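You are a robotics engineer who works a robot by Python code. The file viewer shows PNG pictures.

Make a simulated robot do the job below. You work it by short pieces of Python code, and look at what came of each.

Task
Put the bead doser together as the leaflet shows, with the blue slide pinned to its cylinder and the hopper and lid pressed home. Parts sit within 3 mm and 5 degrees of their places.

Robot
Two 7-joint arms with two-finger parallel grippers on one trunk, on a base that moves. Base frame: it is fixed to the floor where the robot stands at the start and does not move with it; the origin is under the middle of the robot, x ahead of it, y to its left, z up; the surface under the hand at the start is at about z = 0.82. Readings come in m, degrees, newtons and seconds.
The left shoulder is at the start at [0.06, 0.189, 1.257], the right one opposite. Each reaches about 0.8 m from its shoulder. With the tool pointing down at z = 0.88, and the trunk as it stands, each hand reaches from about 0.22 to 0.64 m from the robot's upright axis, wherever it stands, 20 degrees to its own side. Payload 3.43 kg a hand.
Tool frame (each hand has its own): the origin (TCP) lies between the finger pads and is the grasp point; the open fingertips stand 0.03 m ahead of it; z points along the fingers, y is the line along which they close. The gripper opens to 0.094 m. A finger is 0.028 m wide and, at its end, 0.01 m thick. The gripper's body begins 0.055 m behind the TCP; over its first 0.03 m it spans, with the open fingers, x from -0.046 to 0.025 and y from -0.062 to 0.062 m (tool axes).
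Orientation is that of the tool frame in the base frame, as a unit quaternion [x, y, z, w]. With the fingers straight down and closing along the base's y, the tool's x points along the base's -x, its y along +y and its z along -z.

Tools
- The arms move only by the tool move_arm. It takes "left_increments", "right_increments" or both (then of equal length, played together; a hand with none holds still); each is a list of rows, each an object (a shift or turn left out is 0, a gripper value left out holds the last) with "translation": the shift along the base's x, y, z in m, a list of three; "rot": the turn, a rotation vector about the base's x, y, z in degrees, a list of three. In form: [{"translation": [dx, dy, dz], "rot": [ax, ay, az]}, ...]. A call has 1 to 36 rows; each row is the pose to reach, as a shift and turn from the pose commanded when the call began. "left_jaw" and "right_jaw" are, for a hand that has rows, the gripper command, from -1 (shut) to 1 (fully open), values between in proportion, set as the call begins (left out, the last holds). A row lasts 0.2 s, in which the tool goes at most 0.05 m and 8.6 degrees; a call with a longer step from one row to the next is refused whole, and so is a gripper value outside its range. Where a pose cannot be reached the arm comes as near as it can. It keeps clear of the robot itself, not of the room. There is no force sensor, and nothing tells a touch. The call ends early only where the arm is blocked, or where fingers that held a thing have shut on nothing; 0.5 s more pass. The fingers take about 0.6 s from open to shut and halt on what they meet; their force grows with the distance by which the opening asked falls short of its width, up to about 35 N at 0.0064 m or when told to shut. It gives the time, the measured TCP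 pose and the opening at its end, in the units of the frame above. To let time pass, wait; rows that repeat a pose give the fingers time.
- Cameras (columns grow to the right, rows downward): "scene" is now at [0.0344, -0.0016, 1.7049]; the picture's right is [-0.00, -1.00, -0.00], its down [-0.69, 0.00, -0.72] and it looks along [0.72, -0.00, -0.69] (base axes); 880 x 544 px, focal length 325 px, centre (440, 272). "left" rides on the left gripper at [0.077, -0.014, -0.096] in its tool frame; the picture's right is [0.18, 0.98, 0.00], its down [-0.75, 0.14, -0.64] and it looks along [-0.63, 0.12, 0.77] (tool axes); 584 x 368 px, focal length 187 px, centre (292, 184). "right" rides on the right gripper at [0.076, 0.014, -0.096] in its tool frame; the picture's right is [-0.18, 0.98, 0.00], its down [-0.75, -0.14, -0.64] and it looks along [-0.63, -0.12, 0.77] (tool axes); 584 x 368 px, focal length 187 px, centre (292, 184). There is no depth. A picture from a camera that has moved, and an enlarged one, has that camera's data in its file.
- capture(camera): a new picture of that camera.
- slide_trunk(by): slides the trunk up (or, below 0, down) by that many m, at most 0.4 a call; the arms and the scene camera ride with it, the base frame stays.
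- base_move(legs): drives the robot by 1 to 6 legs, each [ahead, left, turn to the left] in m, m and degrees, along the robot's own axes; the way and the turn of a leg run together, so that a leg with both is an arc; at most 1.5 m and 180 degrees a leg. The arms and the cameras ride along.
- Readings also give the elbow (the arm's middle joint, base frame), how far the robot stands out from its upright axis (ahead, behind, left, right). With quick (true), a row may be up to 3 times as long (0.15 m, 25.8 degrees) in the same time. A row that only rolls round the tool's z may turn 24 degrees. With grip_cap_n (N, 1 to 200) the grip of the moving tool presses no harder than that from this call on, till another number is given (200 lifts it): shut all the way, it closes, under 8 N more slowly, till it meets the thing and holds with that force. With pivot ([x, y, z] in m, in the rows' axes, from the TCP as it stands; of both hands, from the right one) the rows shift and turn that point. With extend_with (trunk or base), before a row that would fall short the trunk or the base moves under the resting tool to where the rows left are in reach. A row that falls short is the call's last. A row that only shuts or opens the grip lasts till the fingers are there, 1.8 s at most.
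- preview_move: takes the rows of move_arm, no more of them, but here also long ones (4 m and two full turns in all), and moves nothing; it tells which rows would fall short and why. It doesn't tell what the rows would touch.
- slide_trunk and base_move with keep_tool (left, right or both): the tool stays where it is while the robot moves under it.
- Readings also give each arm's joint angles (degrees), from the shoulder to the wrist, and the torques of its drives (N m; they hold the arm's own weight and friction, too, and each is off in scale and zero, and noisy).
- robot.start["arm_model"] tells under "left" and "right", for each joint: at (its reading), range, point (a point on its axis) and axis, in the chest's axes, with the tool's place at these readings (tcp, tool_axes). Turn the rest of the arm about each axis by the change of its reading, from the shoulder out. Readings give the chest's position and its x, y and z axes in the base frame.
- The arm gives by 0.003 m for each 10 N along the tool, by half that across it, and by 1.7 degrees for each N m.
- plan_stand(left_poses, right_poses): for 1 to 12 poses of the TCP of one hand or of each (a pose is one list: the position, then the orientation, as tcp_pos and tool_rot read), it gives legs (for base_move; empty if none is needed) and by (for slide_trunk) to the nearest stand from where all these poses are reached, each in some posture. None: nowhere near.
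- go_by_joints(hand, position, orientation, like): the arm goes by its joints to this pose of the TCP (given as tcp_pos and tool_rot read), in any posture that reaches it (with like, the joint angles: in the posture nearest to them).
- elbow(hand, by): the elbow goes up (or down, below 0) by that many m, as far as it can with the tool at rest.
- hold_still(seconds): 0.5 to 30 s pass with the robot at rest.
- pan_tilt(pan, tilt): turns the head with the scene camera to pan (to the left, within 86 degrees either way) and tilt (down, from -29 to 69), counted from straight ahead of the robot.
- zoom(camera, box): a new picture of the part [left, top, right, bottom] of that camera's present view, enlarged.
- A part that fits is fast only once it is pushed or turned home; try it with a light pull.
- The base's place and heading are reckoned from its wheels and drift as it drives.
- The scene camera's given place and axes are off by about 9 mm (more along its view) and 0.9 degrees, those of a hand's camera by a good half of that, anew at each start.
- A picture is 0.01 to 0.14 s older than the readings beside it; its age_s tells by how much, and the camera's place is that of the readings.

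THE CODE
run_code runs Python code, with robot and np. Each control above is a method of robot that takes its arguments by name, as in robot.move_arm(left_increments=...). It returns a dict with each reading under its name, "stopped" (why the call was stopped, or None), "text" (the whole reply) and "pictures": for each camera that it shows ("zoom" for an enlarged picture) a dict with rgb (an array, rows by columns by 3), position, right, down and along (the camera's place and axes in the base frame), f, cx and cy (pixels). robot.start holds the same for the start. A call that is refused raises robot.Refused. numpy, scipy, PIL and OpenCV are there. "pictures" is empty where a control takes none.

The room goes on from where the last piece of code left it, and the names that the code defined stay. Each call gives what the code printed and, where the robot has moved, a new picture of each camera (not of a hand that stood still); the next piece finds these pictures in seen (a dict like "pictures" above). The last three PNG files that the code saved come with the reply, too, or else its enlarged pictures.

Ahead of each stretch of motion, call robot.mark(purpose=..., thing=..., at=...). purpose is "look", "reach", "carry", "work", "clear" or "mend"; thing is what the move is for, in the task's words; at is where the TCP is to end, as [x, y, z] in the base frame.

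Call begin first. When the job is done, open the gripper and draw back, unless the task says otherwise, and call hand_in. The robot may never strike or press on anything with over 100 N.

Request:
begin()

```text
The code runs in /workdir/runs/start0.
t: 0.0
left_tcp_pos: [0.5087, 0.2087, 1.08]
left_tool_rot: [0.001, 1.0, 0.0, -0.001]
left_finger_gap: 0.0942
left_joint angles: [2.6, 39.7, 6.6, 91.4, 0.0, 42.2, -2.6]
left_joint torques: [-0.17, -14.52, -8.12, -3.74, -0.07, -0.14, 0.07]
left_elbow: [0.2996, 0.1985, 1.4642]
right_tcp_pos: [0.3217, -0.4336, 1.0528]
right_tool_rot: [0.0, 1.0, -0.001, 0.001]
right_finger_gap: 0.0943
right_joint angles: [43.1, 21.7, 27.2, 103.7, 0.0, 27.4, -43.1]
right_joint torques: [1.17, -10.86, -9.63, -3.22, -0.19, -0.14, 0.08]
right_elbow: [0.2066, -0.3273, 1.4807]
trunk travel left (down, up): [-0.829, 0.161]
robot x, y, heading: [0.0009, 0.001, 0.1]
stands out: [0.555, 0.23, 0.27, 0.495]
chest position: [0.0021, -0.0013, 1.2561]
chest axes: [[1.0, 0.0, -0.0017], [0.0, 1.0, 0.0007], [0.0017, -0.0007, 1.0]]
head pan, tilt: [-0.3, 43.8]
at 0 s; pictures: scene, right, left
```

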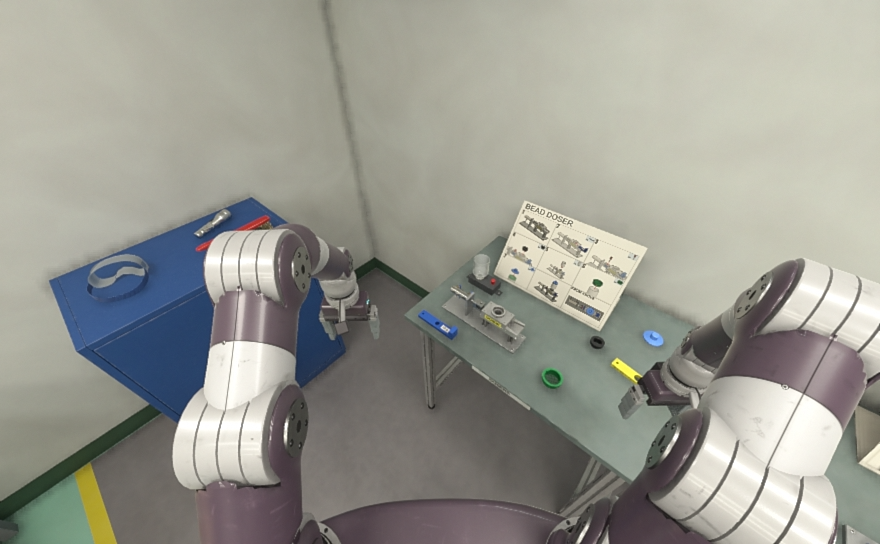

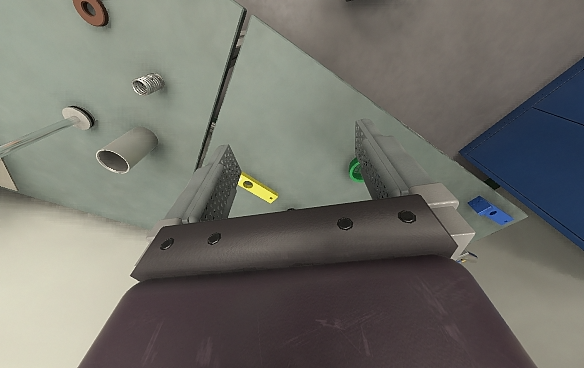

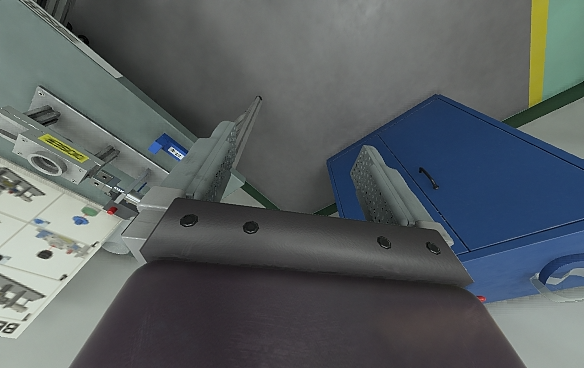

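```python
r=robot.zoom(camera="scene", box=[490,190,655,340])
print(r['text'])
r=robot.zoom(camera="scene", box=[405,245,555,365])
r=robot.zoom(camera="scene", box=[520,305,690,415])
print(robot.start.keys()); print(robot.start['arm_model'])
```

```text
3.63 times; it has an f, cx and cy of its own
dict_keys(['stopped', 'text', 't', 'left_tcp_pos', 'left_tool_rot', 'left_finger_gap', 'left_joint angles', 'left_joint torques', 'left_elbow', 'right_tcp_pos', 'right_tool_rot', 'right_finger_gap', 'right_joint angles', 'right_joint torques', 'right_elbow', 'trunk travel left (down, up)', 'robot x, y, heading', 'stands out', 'chest position', 'chest axes', 'head pan, tilt', 'pictures', 'arm_model'])
{'left': {'at': [2.59, 39.72, 6.6, 91.4, 0.0, 42.24, -2.59], 'range': [[-129.0, 129.0], [-18.0, 155.0], [-26.0, 95.0], [2.0, 147.0], [-164.0, 164.0], [-115.0, 55.0], [-172.0, 172.0]], 'point': [[0.058, 0.1896, -0.0996], [0.0579, 0.1897, 0.0004], [0.159, 0.1943, 0.1227], [0.2975, 0.2007, 0.2074], [0.3814, 0.2044, 0.1669], [0.5052, 0.2099, 0.031], [0.5053, 0.2099, -0.039]], 'axis': [[-0.0017, 0.0007, 1.0], [-0.0452, 0.999, -0.0007], [-0.0452, 0.999, -0.0007], [-0.0452, 0.999, -0.0007], [-0.6732, -0.0299, 0.7389], [-0.0452, 0.999, -0.0008], [-0.0022, 0.0007, 1.0]], 'slides': [False, False, False, False, False, False, False], 'tcp': [0.5056, 0.2098, -0.174], 'tool_axes': [[-1.0, 0.0, -0.0022], [0.0, 1.0, -0.0007], [0.0022, -0.0007, -1.0]]}, 'right': {'at': [43.06, 21.74, 27.16, 103.66, 0.03, 27.36, -43.09], 'range': [[-129.0, 129.0], [-18.0, 155.0], [-26.0, 95.0], [2.0, 147.0], [-164.0, 164.0], [-115.0, 55.0], [-172.0, 172.0]], 'point': [[0.058, -0.1881, -0.0994], [0.0579, -0.188, 0.0006], [0.1006, -0.228, 0.1482], [0.2045, -0.3252, 0.2267], [0.2562, -0.3735, 0.166], [0.3184, -0.4315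, 0.0029], [0.3186, -0.4316, -0.0671]], 'axis': [[0.0017, -0.0007, -1.0], [0.6828, 0.7306, 0.0007], [0.6828, 0.7306, 0.0007], [0.6828, 0.7306, 0.0007], [0.3381, -0.3152, -0.8867], [0.6832, 0.7303, 0.0009], [0.0028, -0.0013, -1.0]], 'slides': [False, False, False, False, False, False, False], 'tcp': [0.319, -0.4318, -0.2021], 'tool_axes': [[-1.0, 0.0, -0.0028], [0.0, 1.0, -0.0013], [0.0028, -0.0013, -1.0]]}}
at 0 s; pictures: 002_zoom.png, 003_zoom.png, 004_zoom.png
```

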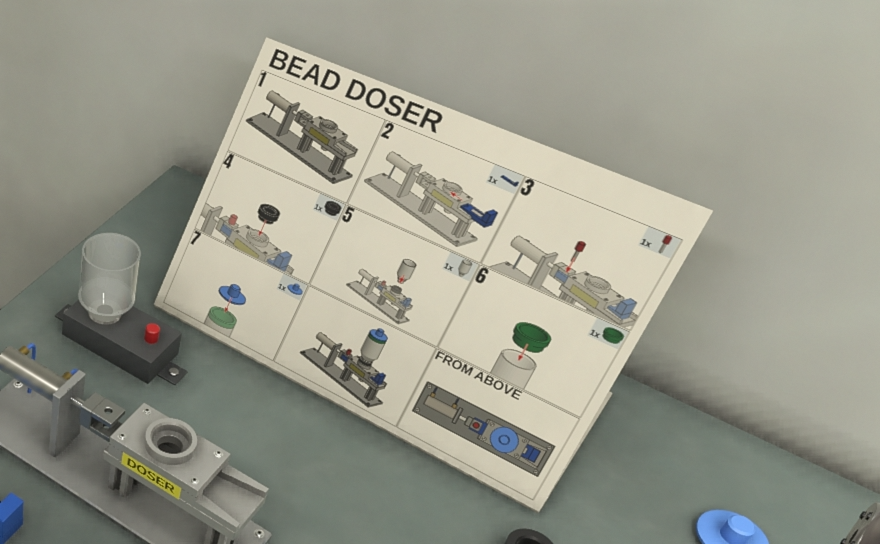

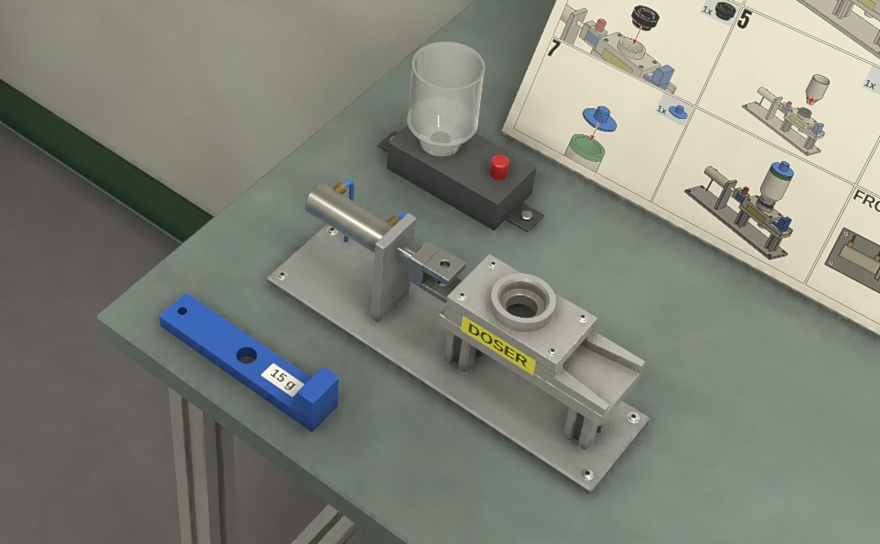

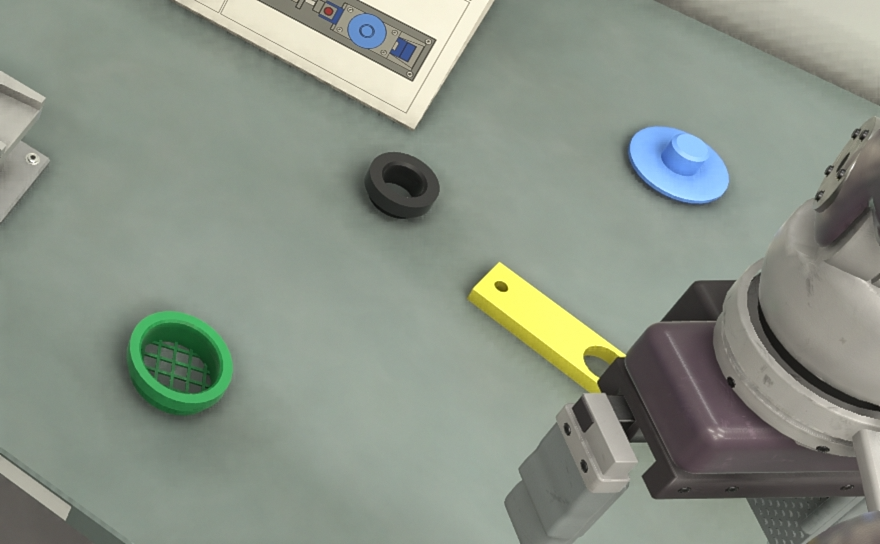

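```python
from PIL import Image
import cv2
def zz(box,name,cam="scene"):
    r=robot.zoom(camera=cam, box=box); p=r['pictures']['zoom']
    Image.fromarray(p['rgb']).save(name); return p
p=zz([510,205,600,262],'a.png')
p=zz([575,235,650,300],'b.png')
p=zz([495,235,585,305],'c.png')
print({k:v for k,v in p.items() if k!='rgb'}, p['rgb'].shape)
```

```text
{'position': array([ 3.4400e-02, -1.6000e-03,  1.7049e+00]), 'right': array([-4.8e-03, -1.0e+00, -7.0e-04]), 'down': array([-0.6935,  0.0038, -0.7204]), 'along': array([ 0.7204, -0.003 , -0.6935]), 'f': 2524.2, 'cx': -337.1, 'cy': 287.5, 'age_s': 0.111} (544, 880, 3)
at 0 s; pictures: a.png, b.png, c.png
```

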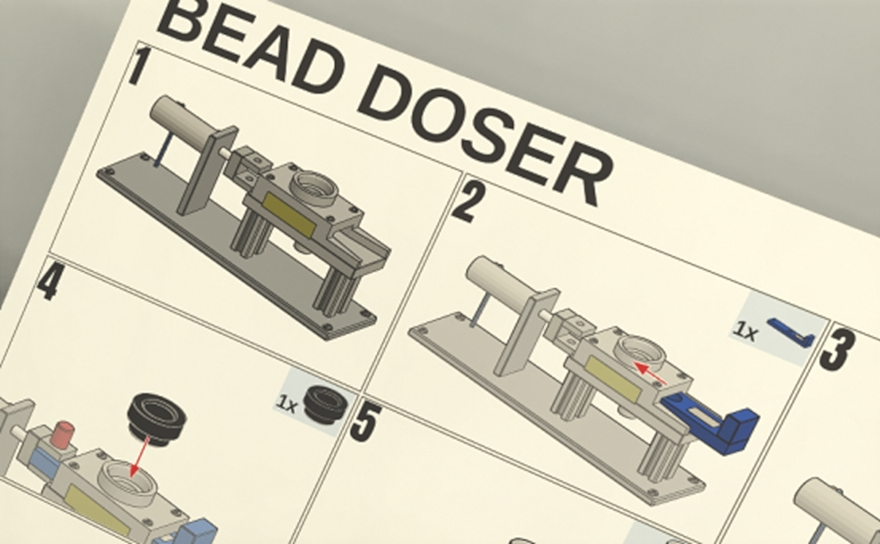

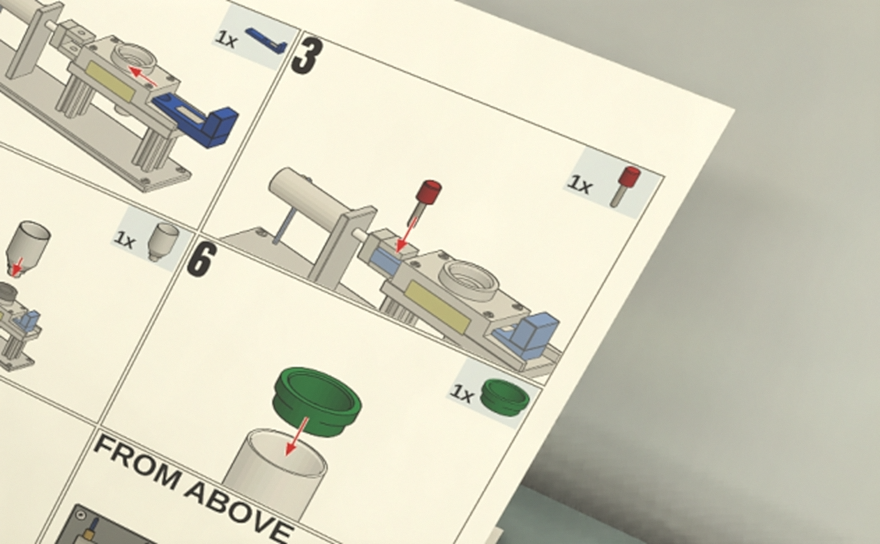

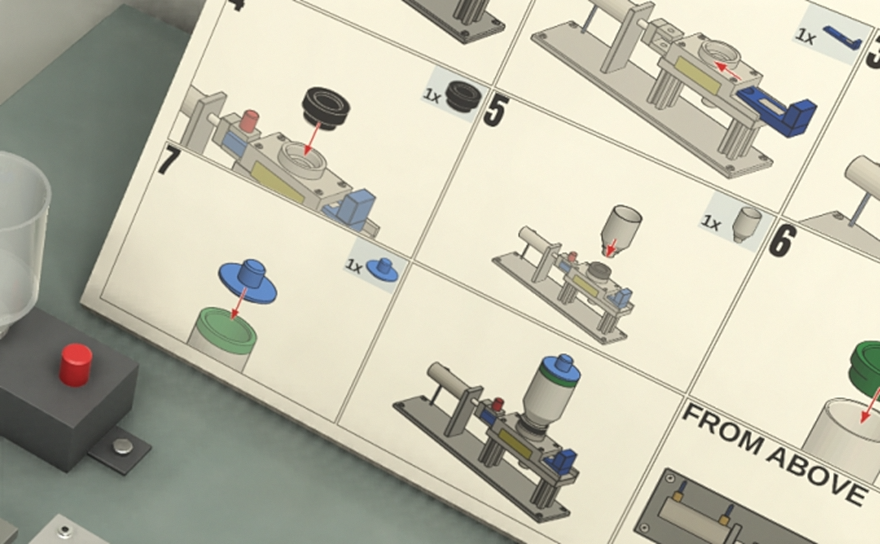

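```python
p=zz([555,282,615,325],'a.png')
p=zz([525,270,570,310],'b.png')
p=zz([440,280,535,355],'c.png')
```

```text
at 0 s; pictures: a.png, b.png, c.png
```

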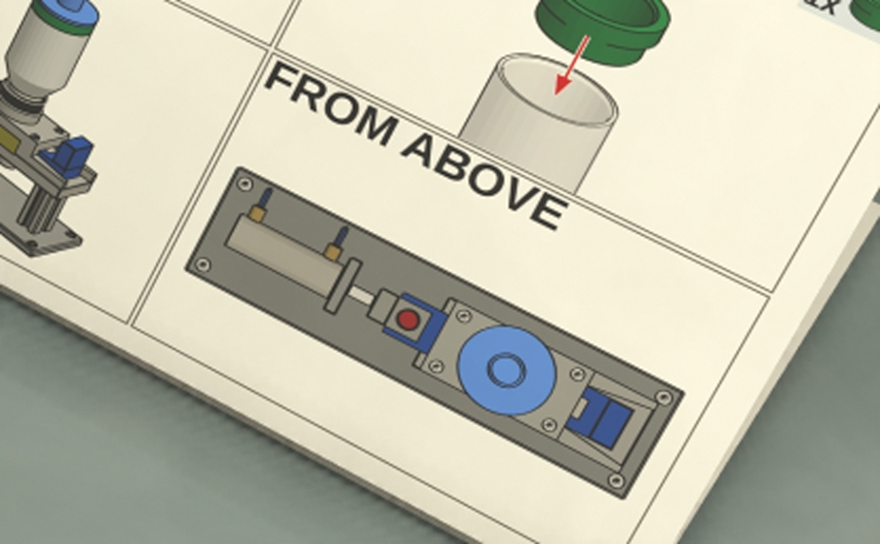

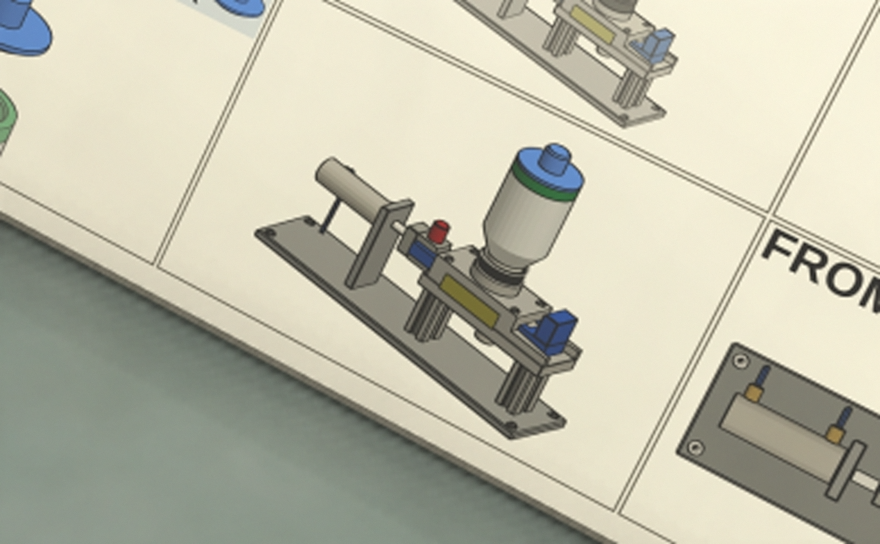

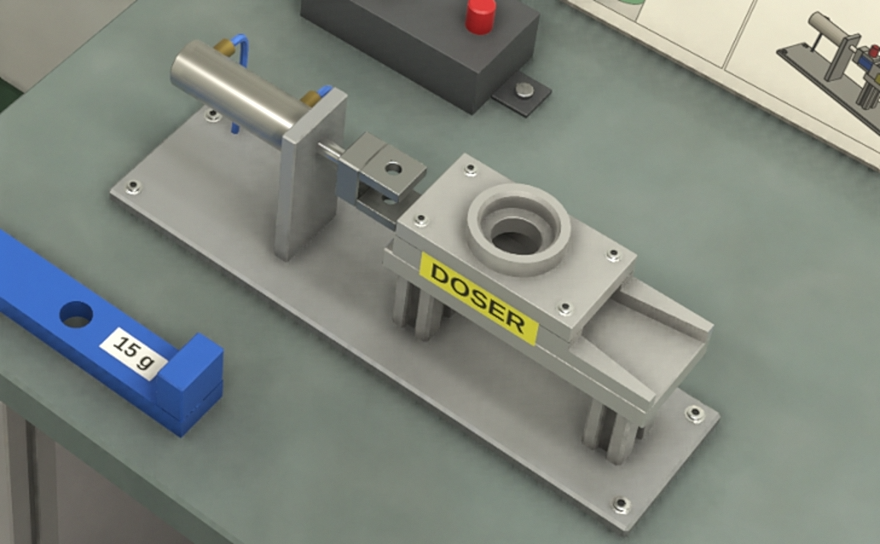

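```python
from scipy.spatial.transform import Rotation as Rot
np.set_printoptions(precision=4,suppress=True,linewidth=150)
def ray(p,u,v):
    d=np.array(p['along'])+(u-p['cx'])/p['f']*np.array(p['right'])+(v-p['cy'])/p['f']*np.array(p['down'])
    return np.array(p['position']),d/np.linalg.norm(d)
def onz(p,u,v,z):
    o,d=ray(p,u,v); return o+d*(z-o[2])/d[2]
def proj(p,X):
    X=np.asarray(X)-np.array(p['position'])
    a=X@np.array(p['along'])
    return np.stack([p['cx']+p['f']*(X@np.array(p['right']))/a, p['cy']+p['f']*(X@np.array(p['down']))/a],-1)
def tri(obs):
    A=np.zeros((3,3));b=np.zeros(3)
    for p,u,v in obs:
        o,d=ray(p,u,v);M=np.eye(3)-np.outer(d,d);A+=M;b+=M@o
    X=np.linalg.solve(A,b)
    return X,[np.round(proj(p,X)-[u,v],1) for p,u,v in obs]
S0=robot.start['pictures']['scene']; L0=robot.start['pictures']['left']; R0=robot.start['pictures']['right']
D0=p
for n,(u,v) in dict(tc=(405,316),tfar=(500,236),tedge=(632,480),green=(552,380),black=(597,344),lid=(653,339),yel=(615,362),slideA=(421,316),slideB=(454,337),hold=(484,285),leafL=(495,274),leafR=(600,330)).items():
    print(n,onz(S0,u,v,0.82))
for n,(u,v) in dict(pl1=(110,192),pl2=(626,531),pl3=(719,417)).items():
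    print(n,onz(D0,u,v,0.826))
pL=zz([0,60,200,240],'a.png','left')
pR=zz([430,150,550,280],'b.png','right')
pH=zz([460,245,510,300],'c.png')
```

```text
tc [0.7358 0.1162 0.82  ]
tfar [ 1.1826 -0.2729  0.82  ]
tedge [ 0.2439 -0.4548  0.82  ]
green [ 0.4972 -0.3302  0.82  ]
black [ 0.6195 -0.505   0.82  ]
lid [ 0.6374 -0.6927  0.82  ]
yel [ 0.555  -0.5371  0.82  ]
slideA [0.7355 0.0611 0.82  ]
slideB [ 0.6486 -0.0495  0.82  ]
hold [ 0.882 -0.171  0.82 ]
leafL [ 0.9412 -0.22    0.82  ]
leafR [ 0.6737 -0.5341  0.82  ]
pl1 [ 0.7727 -0.0116  0.826 ]
pl2 [ 0.5835 -0.2302  0.826 ]
pl3 [ 0.6413 -0.2812  0.826 ]
at 0 s; pictures: a.png, b.png, c.png
```

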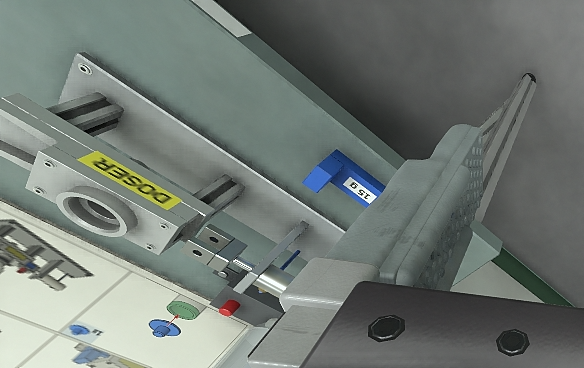

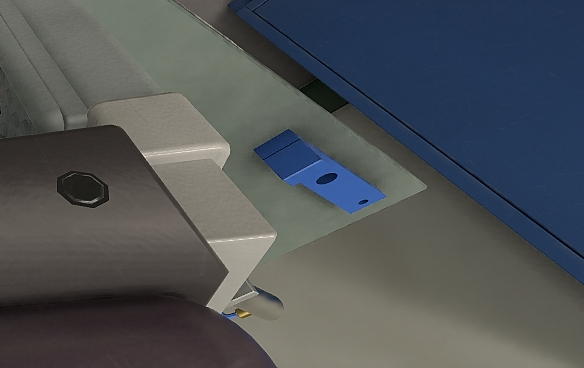

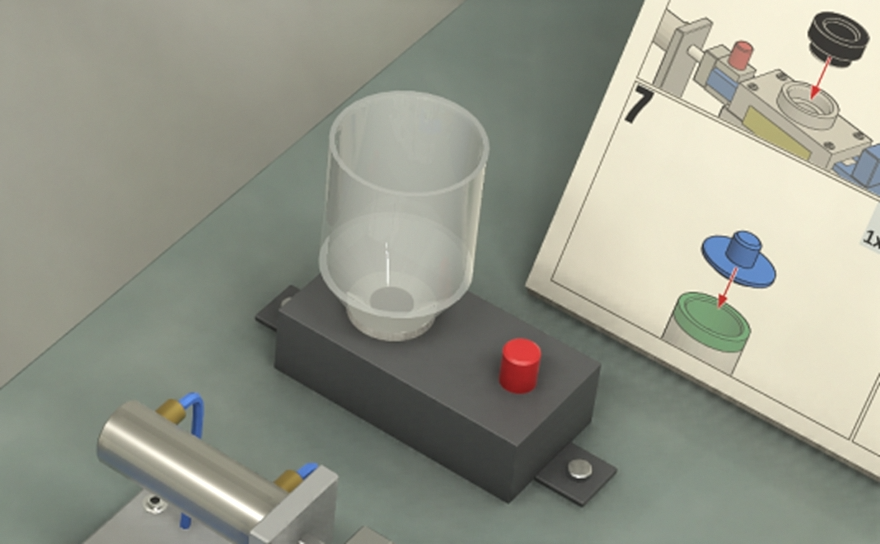

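```python
import time,pickle
SZ={'scene':(880,544),'left':(584,368),'right':(584,368)}
PICS={}
STATE=dict(robot.start)
def mosaic(cam,box,k=6,name=None):
    W,H=SZ[cam]
    r0=robot.capture(camera=cam); base=r0['pictures'][cam]
    l,t,r,b=box; w=W/k;h=H/k
    nx=max(1,int(np.ceil((r-l-2)/(w-2))));ny=max(1,int(np.ceil((b-t-2)/(h-2))))
    out=dict(base); out['f']=base['f']*k; out['cx']=(base['cx']-l)*k; out['cy']=(base['cy']-t)*k
    OW,OH=int((r-l)*k),int((b-t)*k)
    acc=np.zeros((OH,OW,3));wt=np.zeros((OH,OW))
    xs=np.linspace(l,r-w,nx) if nx>1 else [(l+r-w)/2]
    ys=np.linspace(t,b-h,ny) if ny>1 else [(t+b-h)/2]
    for x in xs:
        for y in ys:
            x=float(np.clip(x,0,W-w));y=float(np.clip(y,0,H-h))
            z=robot.zoom(camera=cam,box=[x,y,x+w,y+h])['pictures']['zoom']
            s=out['f']/z['f']
            M=np.array([[s,0,out['cx']-s*z['cx']+0.5*s-0.5],[0,s,out['cy']-s*z['cy']+0.5*s-0.5]])
            acc+=cv2.warpAffine(z['rgb'].astype(np.float32),M,(OW,OH),flags=cv2.INTER_LINEAR)
            wt+=cv2.warpAffine(np.ones(z['rgb'].shape[:2],np.float32),M,(OW,OH),flags=cv2.INTER_LINEAR)
    out['rgb']=np.clip(acc/np.maximum(wt,1e-3)[...,None],0,255).astype(np.uint8)
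    out['cam']=cam; out['state']={k_:v for k_,v in STATE.items() if k_ not in('pictures','text','arm_model')}
    if name: PICS[name]=out
    return out
def save(p,name): Image.fromarray(p['rgb'] if isinstance(p,dict) else p).save(name)
t0=time.time()
r0=robot.capture(camera='scene'); print(r0.keys(), r0['text']); print({k:v for k,v in r0['pictures']['scene'].items() if k!='rgb'})
m=mosaic('scene',[400,235,690,413],name='S0'); save(m,'a.png')
m=mosaic('left',[0,75,192,250],name='L0'); save(m,'b.png')
print(time.time()-t0)
```

```text
dict_keys(['stopped', 'text', 'taken', 'pictures']) taken
{'position': array([ 0.0344, -0.0016,  1.7049]), 'right': array([-0.0048, -1.    , -0.0007]), 'down': array([-0.6935,  0.0038, -0.7204]), 'along': array([ 0.7204, -0.003 , -0.6935]), 'f': 324.8, 'cx': 440.0, 'cy': 272.0, 'age_s': 0.111}
17.235570192337036
at 0 s; pictures: a.png, b.png
```

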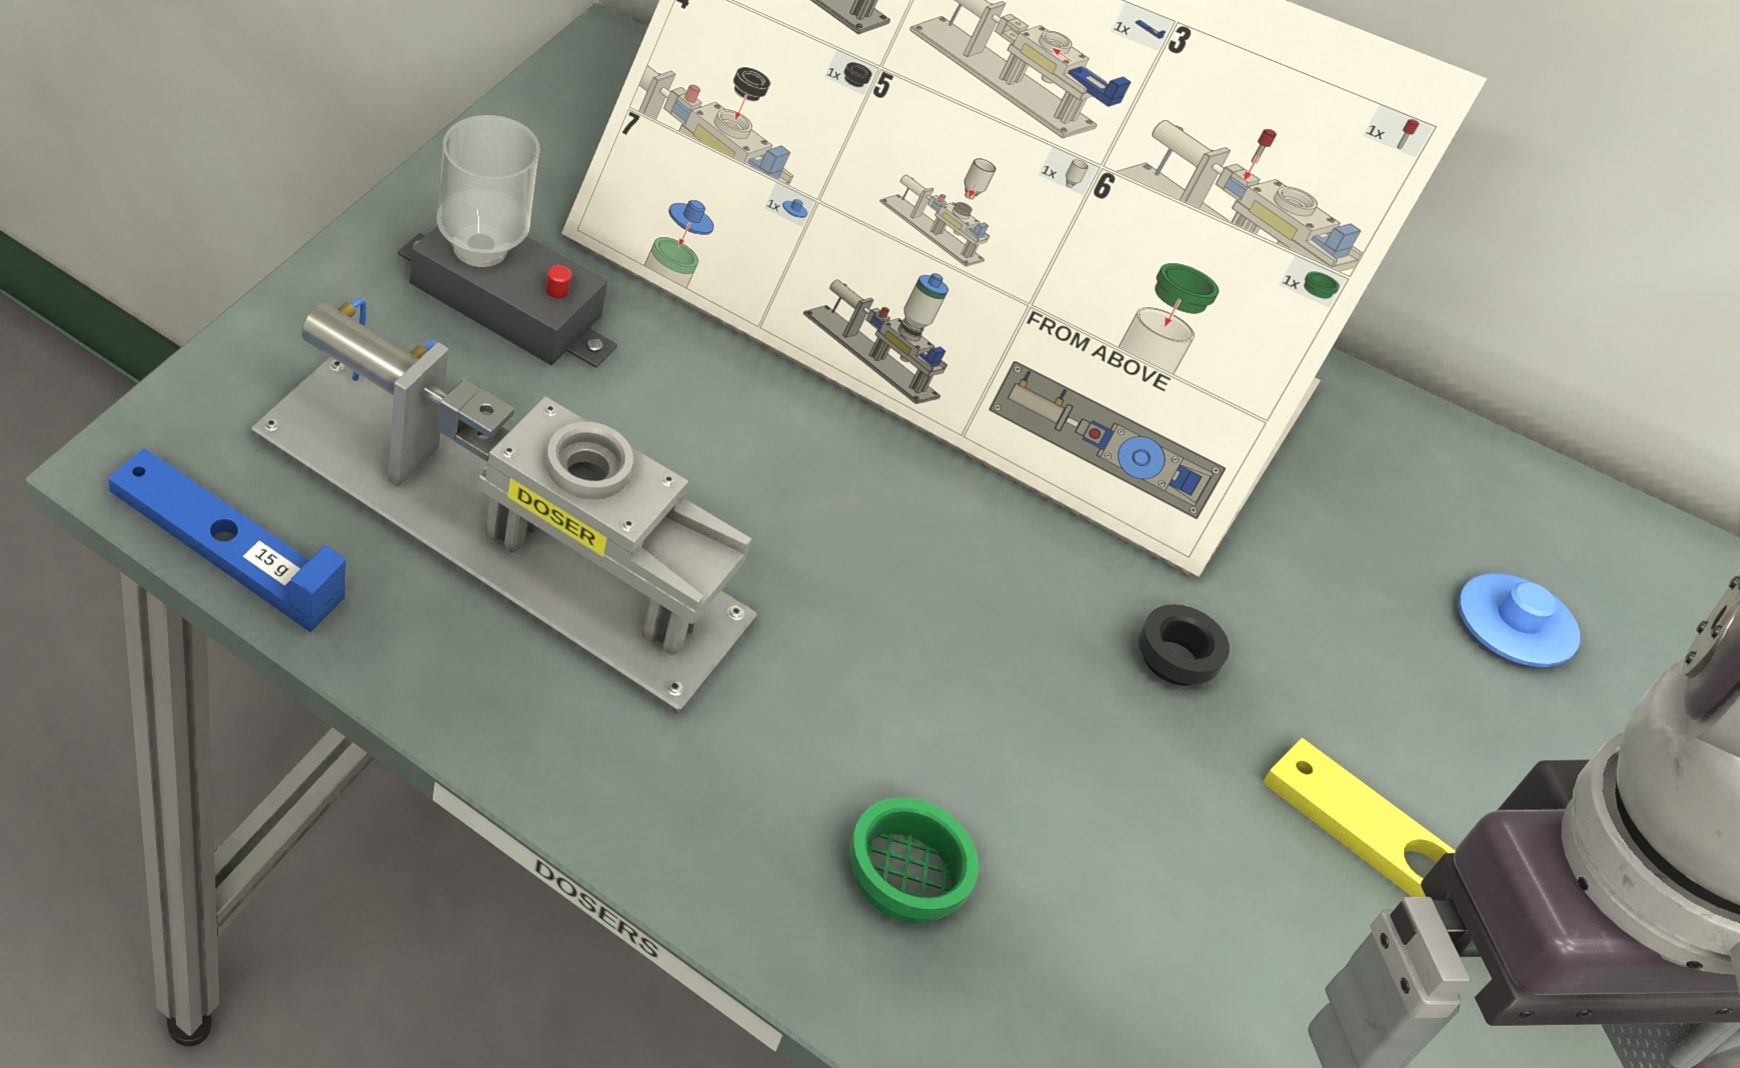

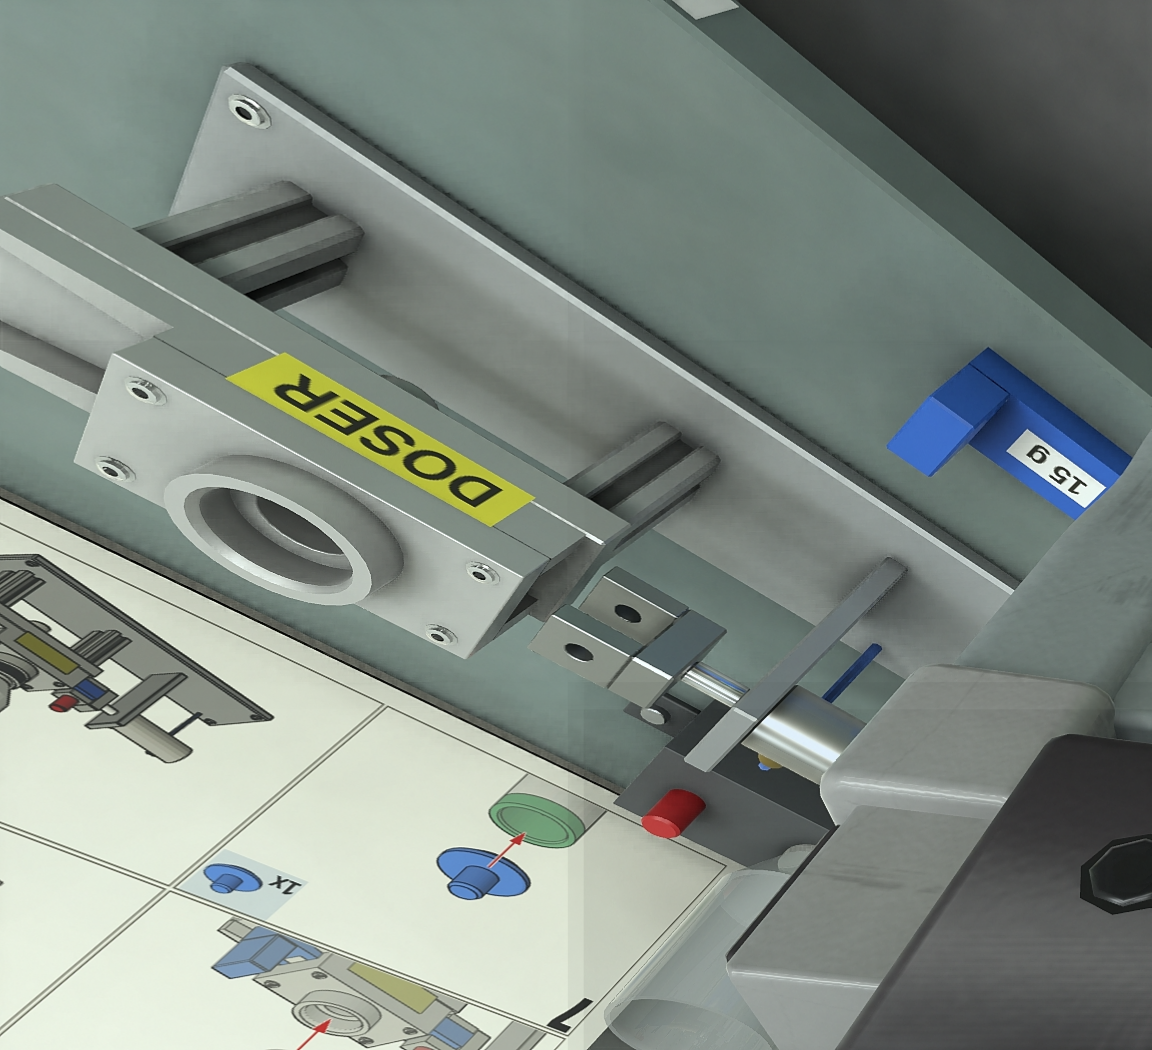

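```python
s=PICS['S0'];l=PICS['L0']
TA=np.array([0.757,-0.653,0]);TA/=np.linalg.norm(TA);TB=np.array([-TA[1],TA[0],0])
def ab(X): X=np.asarray(X);return np.array([X@TA,X@TB,X[2]])
def frm(a,b,z): return a*TA+b*TB+np.array([0,0,z])
for n,(a,b) in dict(scrFR=((675,688),(243,112)),tFR=((628,525),(142,393)),tBR=((669,480),(110,470)),tFL=((509,452),(480,574)),tBL=((550,409),(438,637)),clev=((486,409),(579,652)),pin=((559,273),(662,825)),ring=((590,452),(268,539)),knobtop=((318,568),(930,438)),slidebot=((310,631),(988,348))).items():
    X,e=tri([(s,*a),(l,*b)]);print(n,X,ab(X),e)
m=mosaic('scene',[540,420,686,540],k=3); save(m,'a.png')
m=mosaic('right',[200,0,520,240],k=3,name='R0'); save(m,'b.png')
def Rdown(yaw,tilt=0):
    # yaw: heading (deg) in which the hand camera looks; tilt: fingers lean forward
    return Rot.from_euler('z',yaw,degrees=True)*Rot.from_euler('y',180-tilt,degrees=True)
def pose(X,R): return list(map(float,X))+list(map(float,R.as_quat()))
Y=-40.8
lp=[pose(frm(0.52,0.39,0.86),Rdown(Y)),pose(frm(0.63,0.1,0.94),Rdown(Y)),pose(frm(0.78,0.47,0.93),Rdown(Y)),pose(frm(0.63,0.3,1.08),Rdown(Y))]
rp=[pose(frm(0.935,-0.108,0.86),Rdown(Y)),pose(frm(0.59,0.075,0.86),Rdown(Y)),pose(frm(0.63,0.3,1.1),Rdown(Y)),pose(frm(0.63,0.3,0.95),Rdown(Y))]
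print(robot.plan_stand(left_poses=lp,right_poses=rp))
```

```text
scrFR [ 0.6055 -0.234   0.8121] [0.6113 0.2183 0.8121] [array([ 0.2, -0.6]), array([ 0.1, -0.8])]
tFR [ 0.6473 -0.2032  0.8997] [0.6229 0.269  0.8997] [array([-0. , -2.6]), array([ 0.2, -4.7])]
tBR [ 0.6762 -0.2289  0.8999] [0.6615 0.2684 0.8999] [array([-0.1, -2.3]), array([ 0. , -4.1])]
tFL [ 0.6977 -0.1472  0.8985] [0.6245 0.3443 0.8985] [array([-0.4, -3.9]), array([-0.1, -6.6])]
tBL [ 0.7268 -0.1724  0.8993] [0.6629 0.3442 0.8993] [array([-0.5, -3.6]), array([-0.3, -6.1])]
clev [ 0.732  -0.1386  0.8934] [0.6448 0.3731 0.8934] [array([-0.5, -3.5]), array([-0.3, -5.7])]
pin [ 0.8793 -0.2012  0.8498] [0.7972 0.422  0.8498] [array([-1. , -3.5]), array([-0.8, -5. ])]
ring [ 0.6868 -0.1878  0.9092] [0.6427 0.3064 0.9092] [array([-0., -1.]), array([-0.1, -1.6])]
knobtop [ 0.6699 -0.0466  0.8329] [0.5377 0.4022 0.8329] [array([ 0.1, -2.5]), array([ 0.5, -3.7])]
slidebot [ 0.6542 -0.0428  0.7952] [0.5233 0.3949 0.7952] [array([ 0.2, -1.4]), array([ 0.5, -1.8])]
{'stopped': None, 'text': 'legs: [[0.3, -0.225, 0.0], [0.0, 0.0, -15.0]]\nby: 0.0', 'legs': [[0.3, -0.225, 0.0], [0.0, 0.0, -15.0]], 'by': 0.0, 'pictures': {}}
at 0 s; pictures: scene, a.png, b.png
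```

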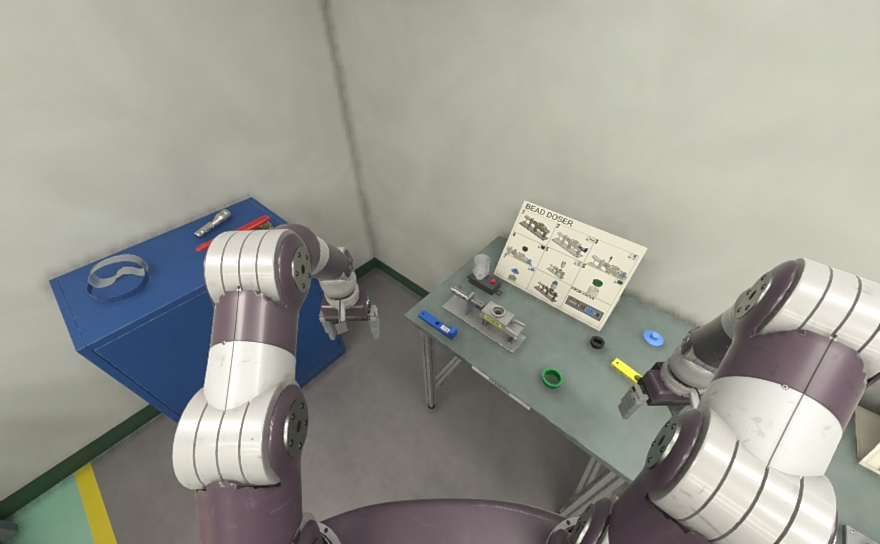

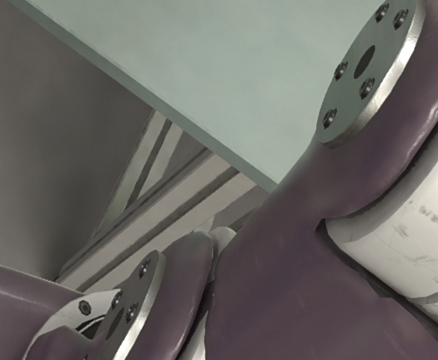

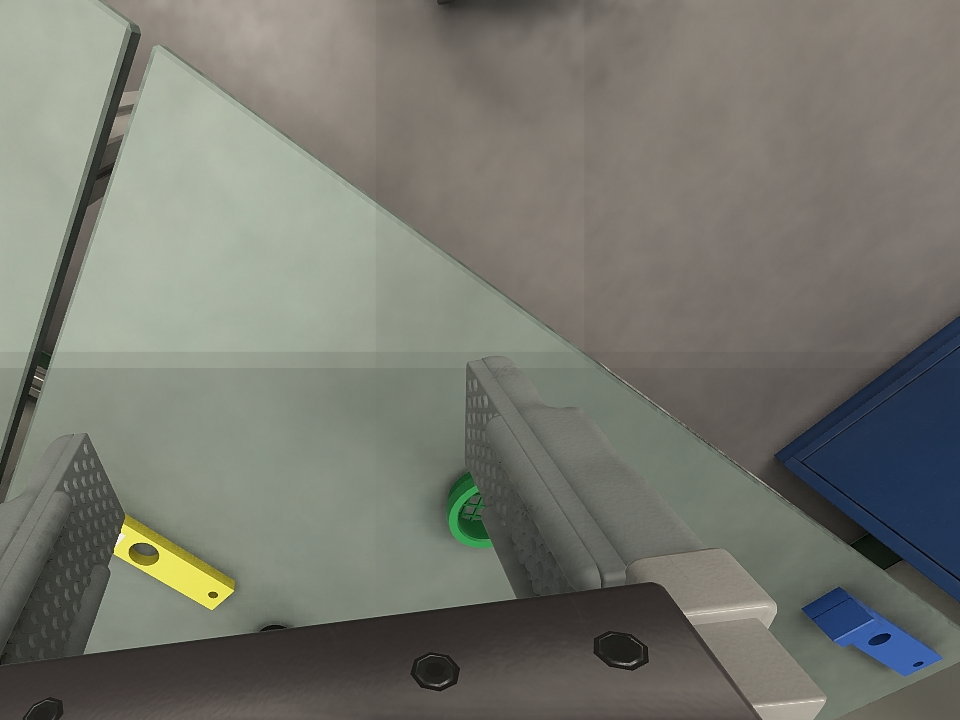

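```python
r=PICS['R0']
for z in (0,0.1,0.2,0.3): print(onz(r,440,2,z))
for n,(a,b) in dict(yelhole=((1303,767),(213,595)),bluehole=((138,471),(918,664)),big=((223,530),(879,640))).items():
    X,e=tri([(s,*a),(r,*b)]);print(n,X,ab(X),e)
print('table corner',ab(onz(r,156,46,0.81)),ab(onz(s,26,479,0.81)))
print('leg',ab(onz(s,188,1030,0.0)),ab(onz(S0,560,515,0.0)))
for n,(u,v,z) in dict(lid=(1533,598,0.84),black=(1184,635,0.83),green=(915,852,0.83),hop=(491,146,0.92),leafTR=(1487,78,1.0),leafBR=(1199,577,0.81),leafBL=(562,235,0.81)).items(): print(n,ab(onz(s,u,v,z)))
AM=robot.start['arm_model']
def fk(hand,q):
    m=AM[hand];R=np.eye(3);t=np.zeros(3);pts=[]
    for i in range(7):
        p=np.array(m['point'][i]);ax=np.array(m['axis'][i]);ax=ax/np.linalg.norm(ax)
        pts.append(R@p+t)
        Ri=Rot.from_rotvec(ax*np.radians(q[i]-m['at'][i])).as_matrix()
        t=t+R@(p-Ri@p);R=R@Ri
    return R@np.array(m['tcp'])+t,R@np.array(m['tool_axes']).T,np.array(pts)
from scipy.optimize import least_squares
def ik(hand,X,R,chest,head,q0=None):
    Rc=Rot.from_euler('z',head,degrees=True).as_matrix()
    Xc=Rc.T@(np.array(X)-chest);Rt=Rc.T@R.as_matrix()
    m=AM[hand];lo,hi=np.array(m['range']).T
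    q0=np.clip(np.array(m['at'] if q0 is None else q0,float),lo+1.1,hi-1.1)
    def f(q):
        x,Rr,_=fk(hand,q);return np.r_[(x-Xc)*1000,Rot.from_matrix(Rr@Rt.T).as_rotvec()*1000,(q-q0)*0.003]
    s_=least_squares(f,q0,bounds=(lo+1,hi-1));return s_.x,np.linalg.norm(s_.fun[:6])
for a0,b0,h,dz in [(0.28,0.1,-21,-0.15),(0.30,0.1,-21,-0.15),(0.30,0.08,-16,-0.15)]:
    ch=frm(a0,b0,1.256+dz);print('stand',ch,h)
    for hand,n,X in [('left','slide',(0.535,0.40,0.84)),('left','ins',(0.645,0.1,0.93)),('left','hop',(0.8,0.485,0.92)),('left','hopup',(0.8,0.485,1.05)),('left','dos',(0.645,0.306,1.06)),('right','lid',(0.925,-0.11,0.85)),('right','green',(0.59,0.075,0.84)),('right','dos',(0.645,0.306,1.1))]:
        q,e=ik(hand,frm(*X),Rdown(Y),ch,h);print(hand,n,np.round(q),round(e,1))
```

```text
[ 0.1994 -0.1685  0.    ]
[ 0.2033 -0.1904  0.1   ]
[ 0.2073 -0.2122  0.2   ]
[ 0.2112 -0.2341  0.3   ]
yelhole [ 0.5374 -0.5268  0.8379] [ 0.751  -0.0479  0.8379] [array([-6.3,  7.7]), array([-3.3,  5.5])]
bluehole [0.7286 0.0545 0.8375] [0.5161 0.5171 0.8375] [array([-2.1,  5.3]), array([-1.3,  3.6])]
big [0.6876 0.0062 0.8372] [0.5166 0.4538 0.8372] [array([-1.8,  4.8]), array([-1.2,  3.3])]
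table corner [ 0.4756 -0.2109  0.81  ] [0.4885 0.5802 0.81  ]
leg [0.5621 0.5401 0.    ] [ 0.5702 -0.1853  0.    ]
lid [ 0.9373 -0.1065  0.84  ]
black [0.8025 0.026  0.83  ]
green [0.5954 0.0774 0.83  ]
hop [0.7957 0.4788 0.92  ]
leafTR [1.1295 0.0378 1.    ]
leafBR [0.8633 0.0344 0.81  ]
leafBL [0.8616 0.4564 0.81  ]
stand [ 0.2773 -0.1072  1.106 ] -21
left slide [  1.  28.  26. 121.  -0.   5. -21.] 0.0
left ins [-48.  36.   9.  97.   0.  39.  28.] 0.0
left hop [ -0.  65. -12.  72.  -0.  54. -19.] 31.8
left hopup [ -0.  49. -12.  87.  -0.  54. -19.] 97.6
left dos [-19.  19.  -1. 108.  -0.  54.  -1.] 0.0
right lid [25. 61.  9. 60. -0. 50. -6.] 0.0
right green [-15.  17.  40. 123.  39.   0.  -4.] 0.0
right dos [-36.  31. -12. 106.   0.  54.  56.] 59.9
stand [ 0.2925 -0.1202  1.106 ] -21
left slide [  3.  28.  26. 125.  -1.   2. -21.] 0.0
left ins [-49.  33.  10. 101.   0.  36.  29.] 0.0
left hop [  0.  64. -12.  74.  -0.  54. -20.] 16.0
left hopup [  0.  47. -12.  89.  -0.  54. -20.] 84.7
left dos [-19.  14.   3. 110.  -0.  53.  -1.] 0.0
right lid [26. 56. 13. 66. -0. 45. -6.] 0.0
right green [-18.  10.  49. 121.  40.   0.  -3.] 0.0
right dos [-38.  29. -12. 108.   0.  54.  58.] 54.7
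stand [ 0.2794 -0.1354  1.106 ] -16
left slide [  0.  29.  25. 120.  -0.   6. -25.] 0.0
left ins [-50.  34.   9. 100.   0.  37.  25.] 0.0
left hop [ -3.  66. -12.  72.  -0.  54. -22.] 36.0
left hopup [ -3.  49. -12.  87.  -0.  54. -22.] 101.1
left dos [-20.  18.   1. 107.  -0.  54.  -5.] 0.0
right lid [30. 53. 15. 70. -0. 43. -5.] 0.0
right green [-17.   9.  51. 121.  42.   0.  -1.] 0.0
right dos [-35.  30. -12. 108.   0.  54.  60.] 55.2
at 0 s; pictures: none, as the robot has not moved
```

```python
for zr in (-0.1,-0.15,-0.2,-0.25,-0.3,-0.35,-0.4,-0.45):
    ok=[]
    for rr in np.arange(0.12,0.62,0.01):
        q,e=ik('left',[0.058+rr,0.19,zr],Rdown(0),np.zeros(3),0)
        if e<0.3 and abs(q[4])<5: ok.append(round(rr,2))
    print(zr,ok[:1],ok[-1:],len(ok))
```

```text
-0.1 [np.float64(0.17)] [np.float64(0.45)] 29
-0.15 [np.float64(0.15)] [np.float64(0.5)] 36
-0.2 [np.float64(0.12)] [np.float64(0.53)] 42
-0.25 [np.float64(0.12)] [np.float64(0.54)] 43
-0.3 [np.float64(0.12)] [np.float64(0.55)] 44
-0.35 [np.float64(0.12)] [np.float64(0.56)] 45
-0.4 [np.float64(0.12)] [np.float64(0.55)] 44
-0.45 [np.float64(0.12)] [np.float64(0.53)] 42
at 0 s; pictures: none, as the robot has not moved
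```

```python
def cur(hand): return np.array(STATE[hand+'_tcp_pos']),Rot.from_quat(STATE[hand+'_tool_rot'])
def rows_to(hand,poses,base=None):
    P,R=base or cur(hand)
    return [dict(translation=[float(v) for v in (np.array(X)-P)],rot=[float(v) for v in (Rr*R.inv()).as_rotvec(degrees=True)]) for X,Rr in poses]
for ang in (0,-20,-45):
    d=np.array([np.cos(np.radians(ang)),np.sin(np.radians(ang)),0])
    ps=[(d*rr+[0,0,0.80],Rdown(ang,-45)) for rr in np.arange(0.26,0.05,-0.01)]
    r_=robot.preview_move(right_increments=rows_to('right',ps));print(ang,r_['text'])
```

```text
0 every row is in reach
-20 every row is in reach
-45 every row is in reach
at 0 s; pictures: scene
```

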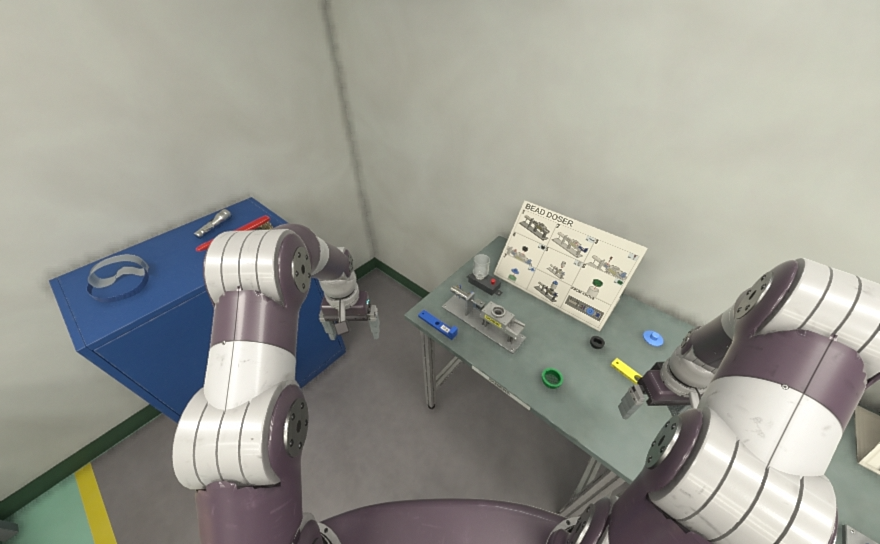

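```python
def upd(r):
    for k,v in r.items():
        if k not in('pictures',): STATE[k]=v
    return r
tgt=frm(0.30,0.14,0)[:2];th=np.radians(-20.8)
V=np.array([[np.sin(th)/th,-(1-np.cos(th))/th],[(1-np.cos(th))/th,np.sin(th)/th]])
leg=np.linalg.solve(V,tgt);print(leg)
robot.mark(purpose="reach",thing="blue slide",at=[float(v) for v in frm(0.707,0.51,1.08)])
r_=upd(robot.base_move(legs=[[float(leg[0]),float(leg[1]),-20.8]]));print(r_['text'])
```

```text
[ 0.3314 -0.0311]
t: 2.8
left_tcp_pos: [0.8701, -0.0713, 1.0787]
left_tool_rot: [0.175, 0.985, 0.001, -0.001]
left_finger_gap: 0.0942
left_joint angles: [2.6, 39.8, 6.5, 91.3, -0.1, 42.4, -2.6]
left_joint torques: [-0.08, -15.29, -7.62, -3.92, -0.05, -0.18, 0.03]
left_elbow: [0.6658, -0.0046, 1.4621]
right_tcp_pos: [0.4736, -0.6099, 1.0513]
right_tool_rot: [0.174, 0.985, 0.001, -0.001]
right_finger_gap: 0.0943
right_joint angles: [43.0, 21.8, 27.1, 103.6, 0.0, 27.5, -43.0]
right_joint torques: [1.73, -11.21, -9.13, -3.13, -0.15, -0.15, 0.06]
right_elbow: [0.3989, -0.4664, 1.4812]
trunk travel left (down, up): [-0.829, 0.161]
robot x, y, heading: [0.3177, -0.0891, -19.8]
stands out: [0.557, 0.234, 0.27, 0.495]
chest position: [0.3196, -0.0926, 1.2571]
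chest axes: [[0.9394, -0.3428, -0.0027], [0.3428, 0.9394, 0.0009], [0.0022, -0.0017, 1.0]]
head pan, tilt: [-0.3, 43.8]
at 3 s; pictures: scene, right, left
```

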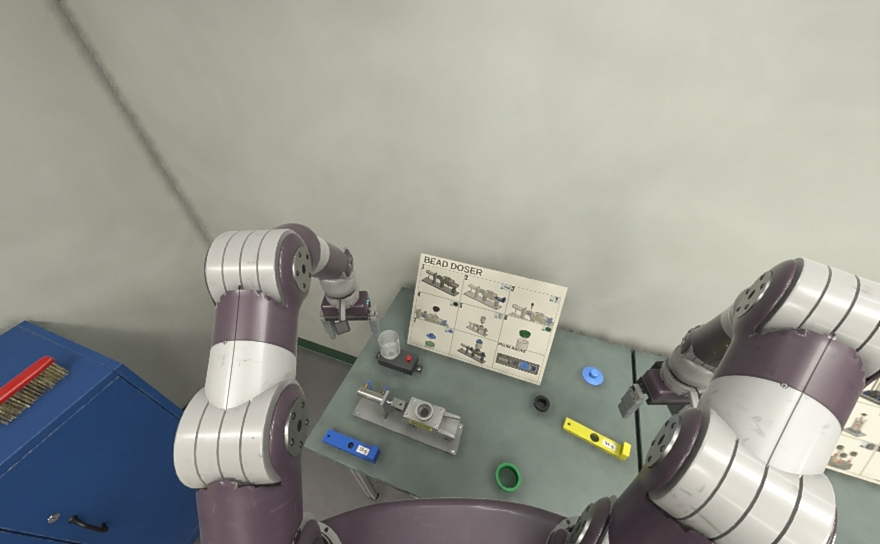

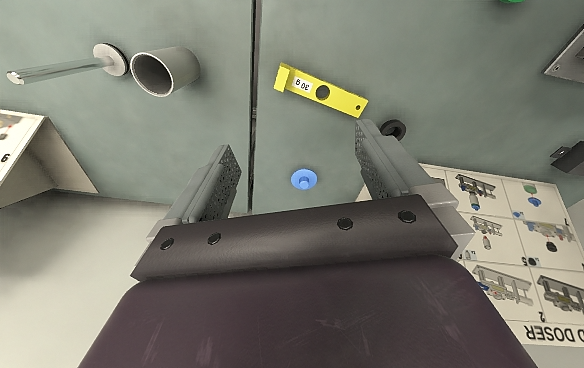

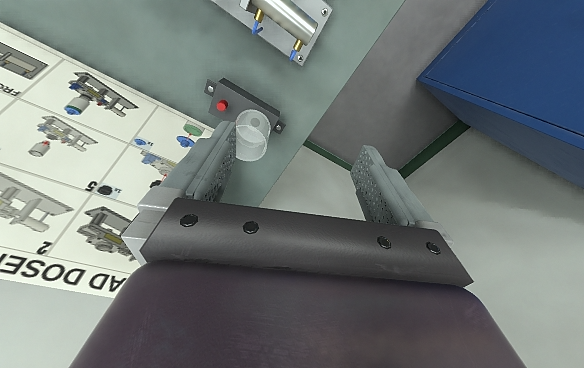

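```python
PICS['S1f']=seen['scene'];PICS['L1f']=seen['left'];PICS['R1f']=seen['right']
m=mosaic('scene',[315,320,640,500],name='S1'); save(m,'a.png')
m=mosaic('left',[190,0,410,180],name='L1'); save(m,'b.png')
m=mosaic('right',[200,0,584,200],k=5,name='R1'); save(m,'c.png')
```

```text
at 3 s; pictures: a.png, b.png, c.png
```

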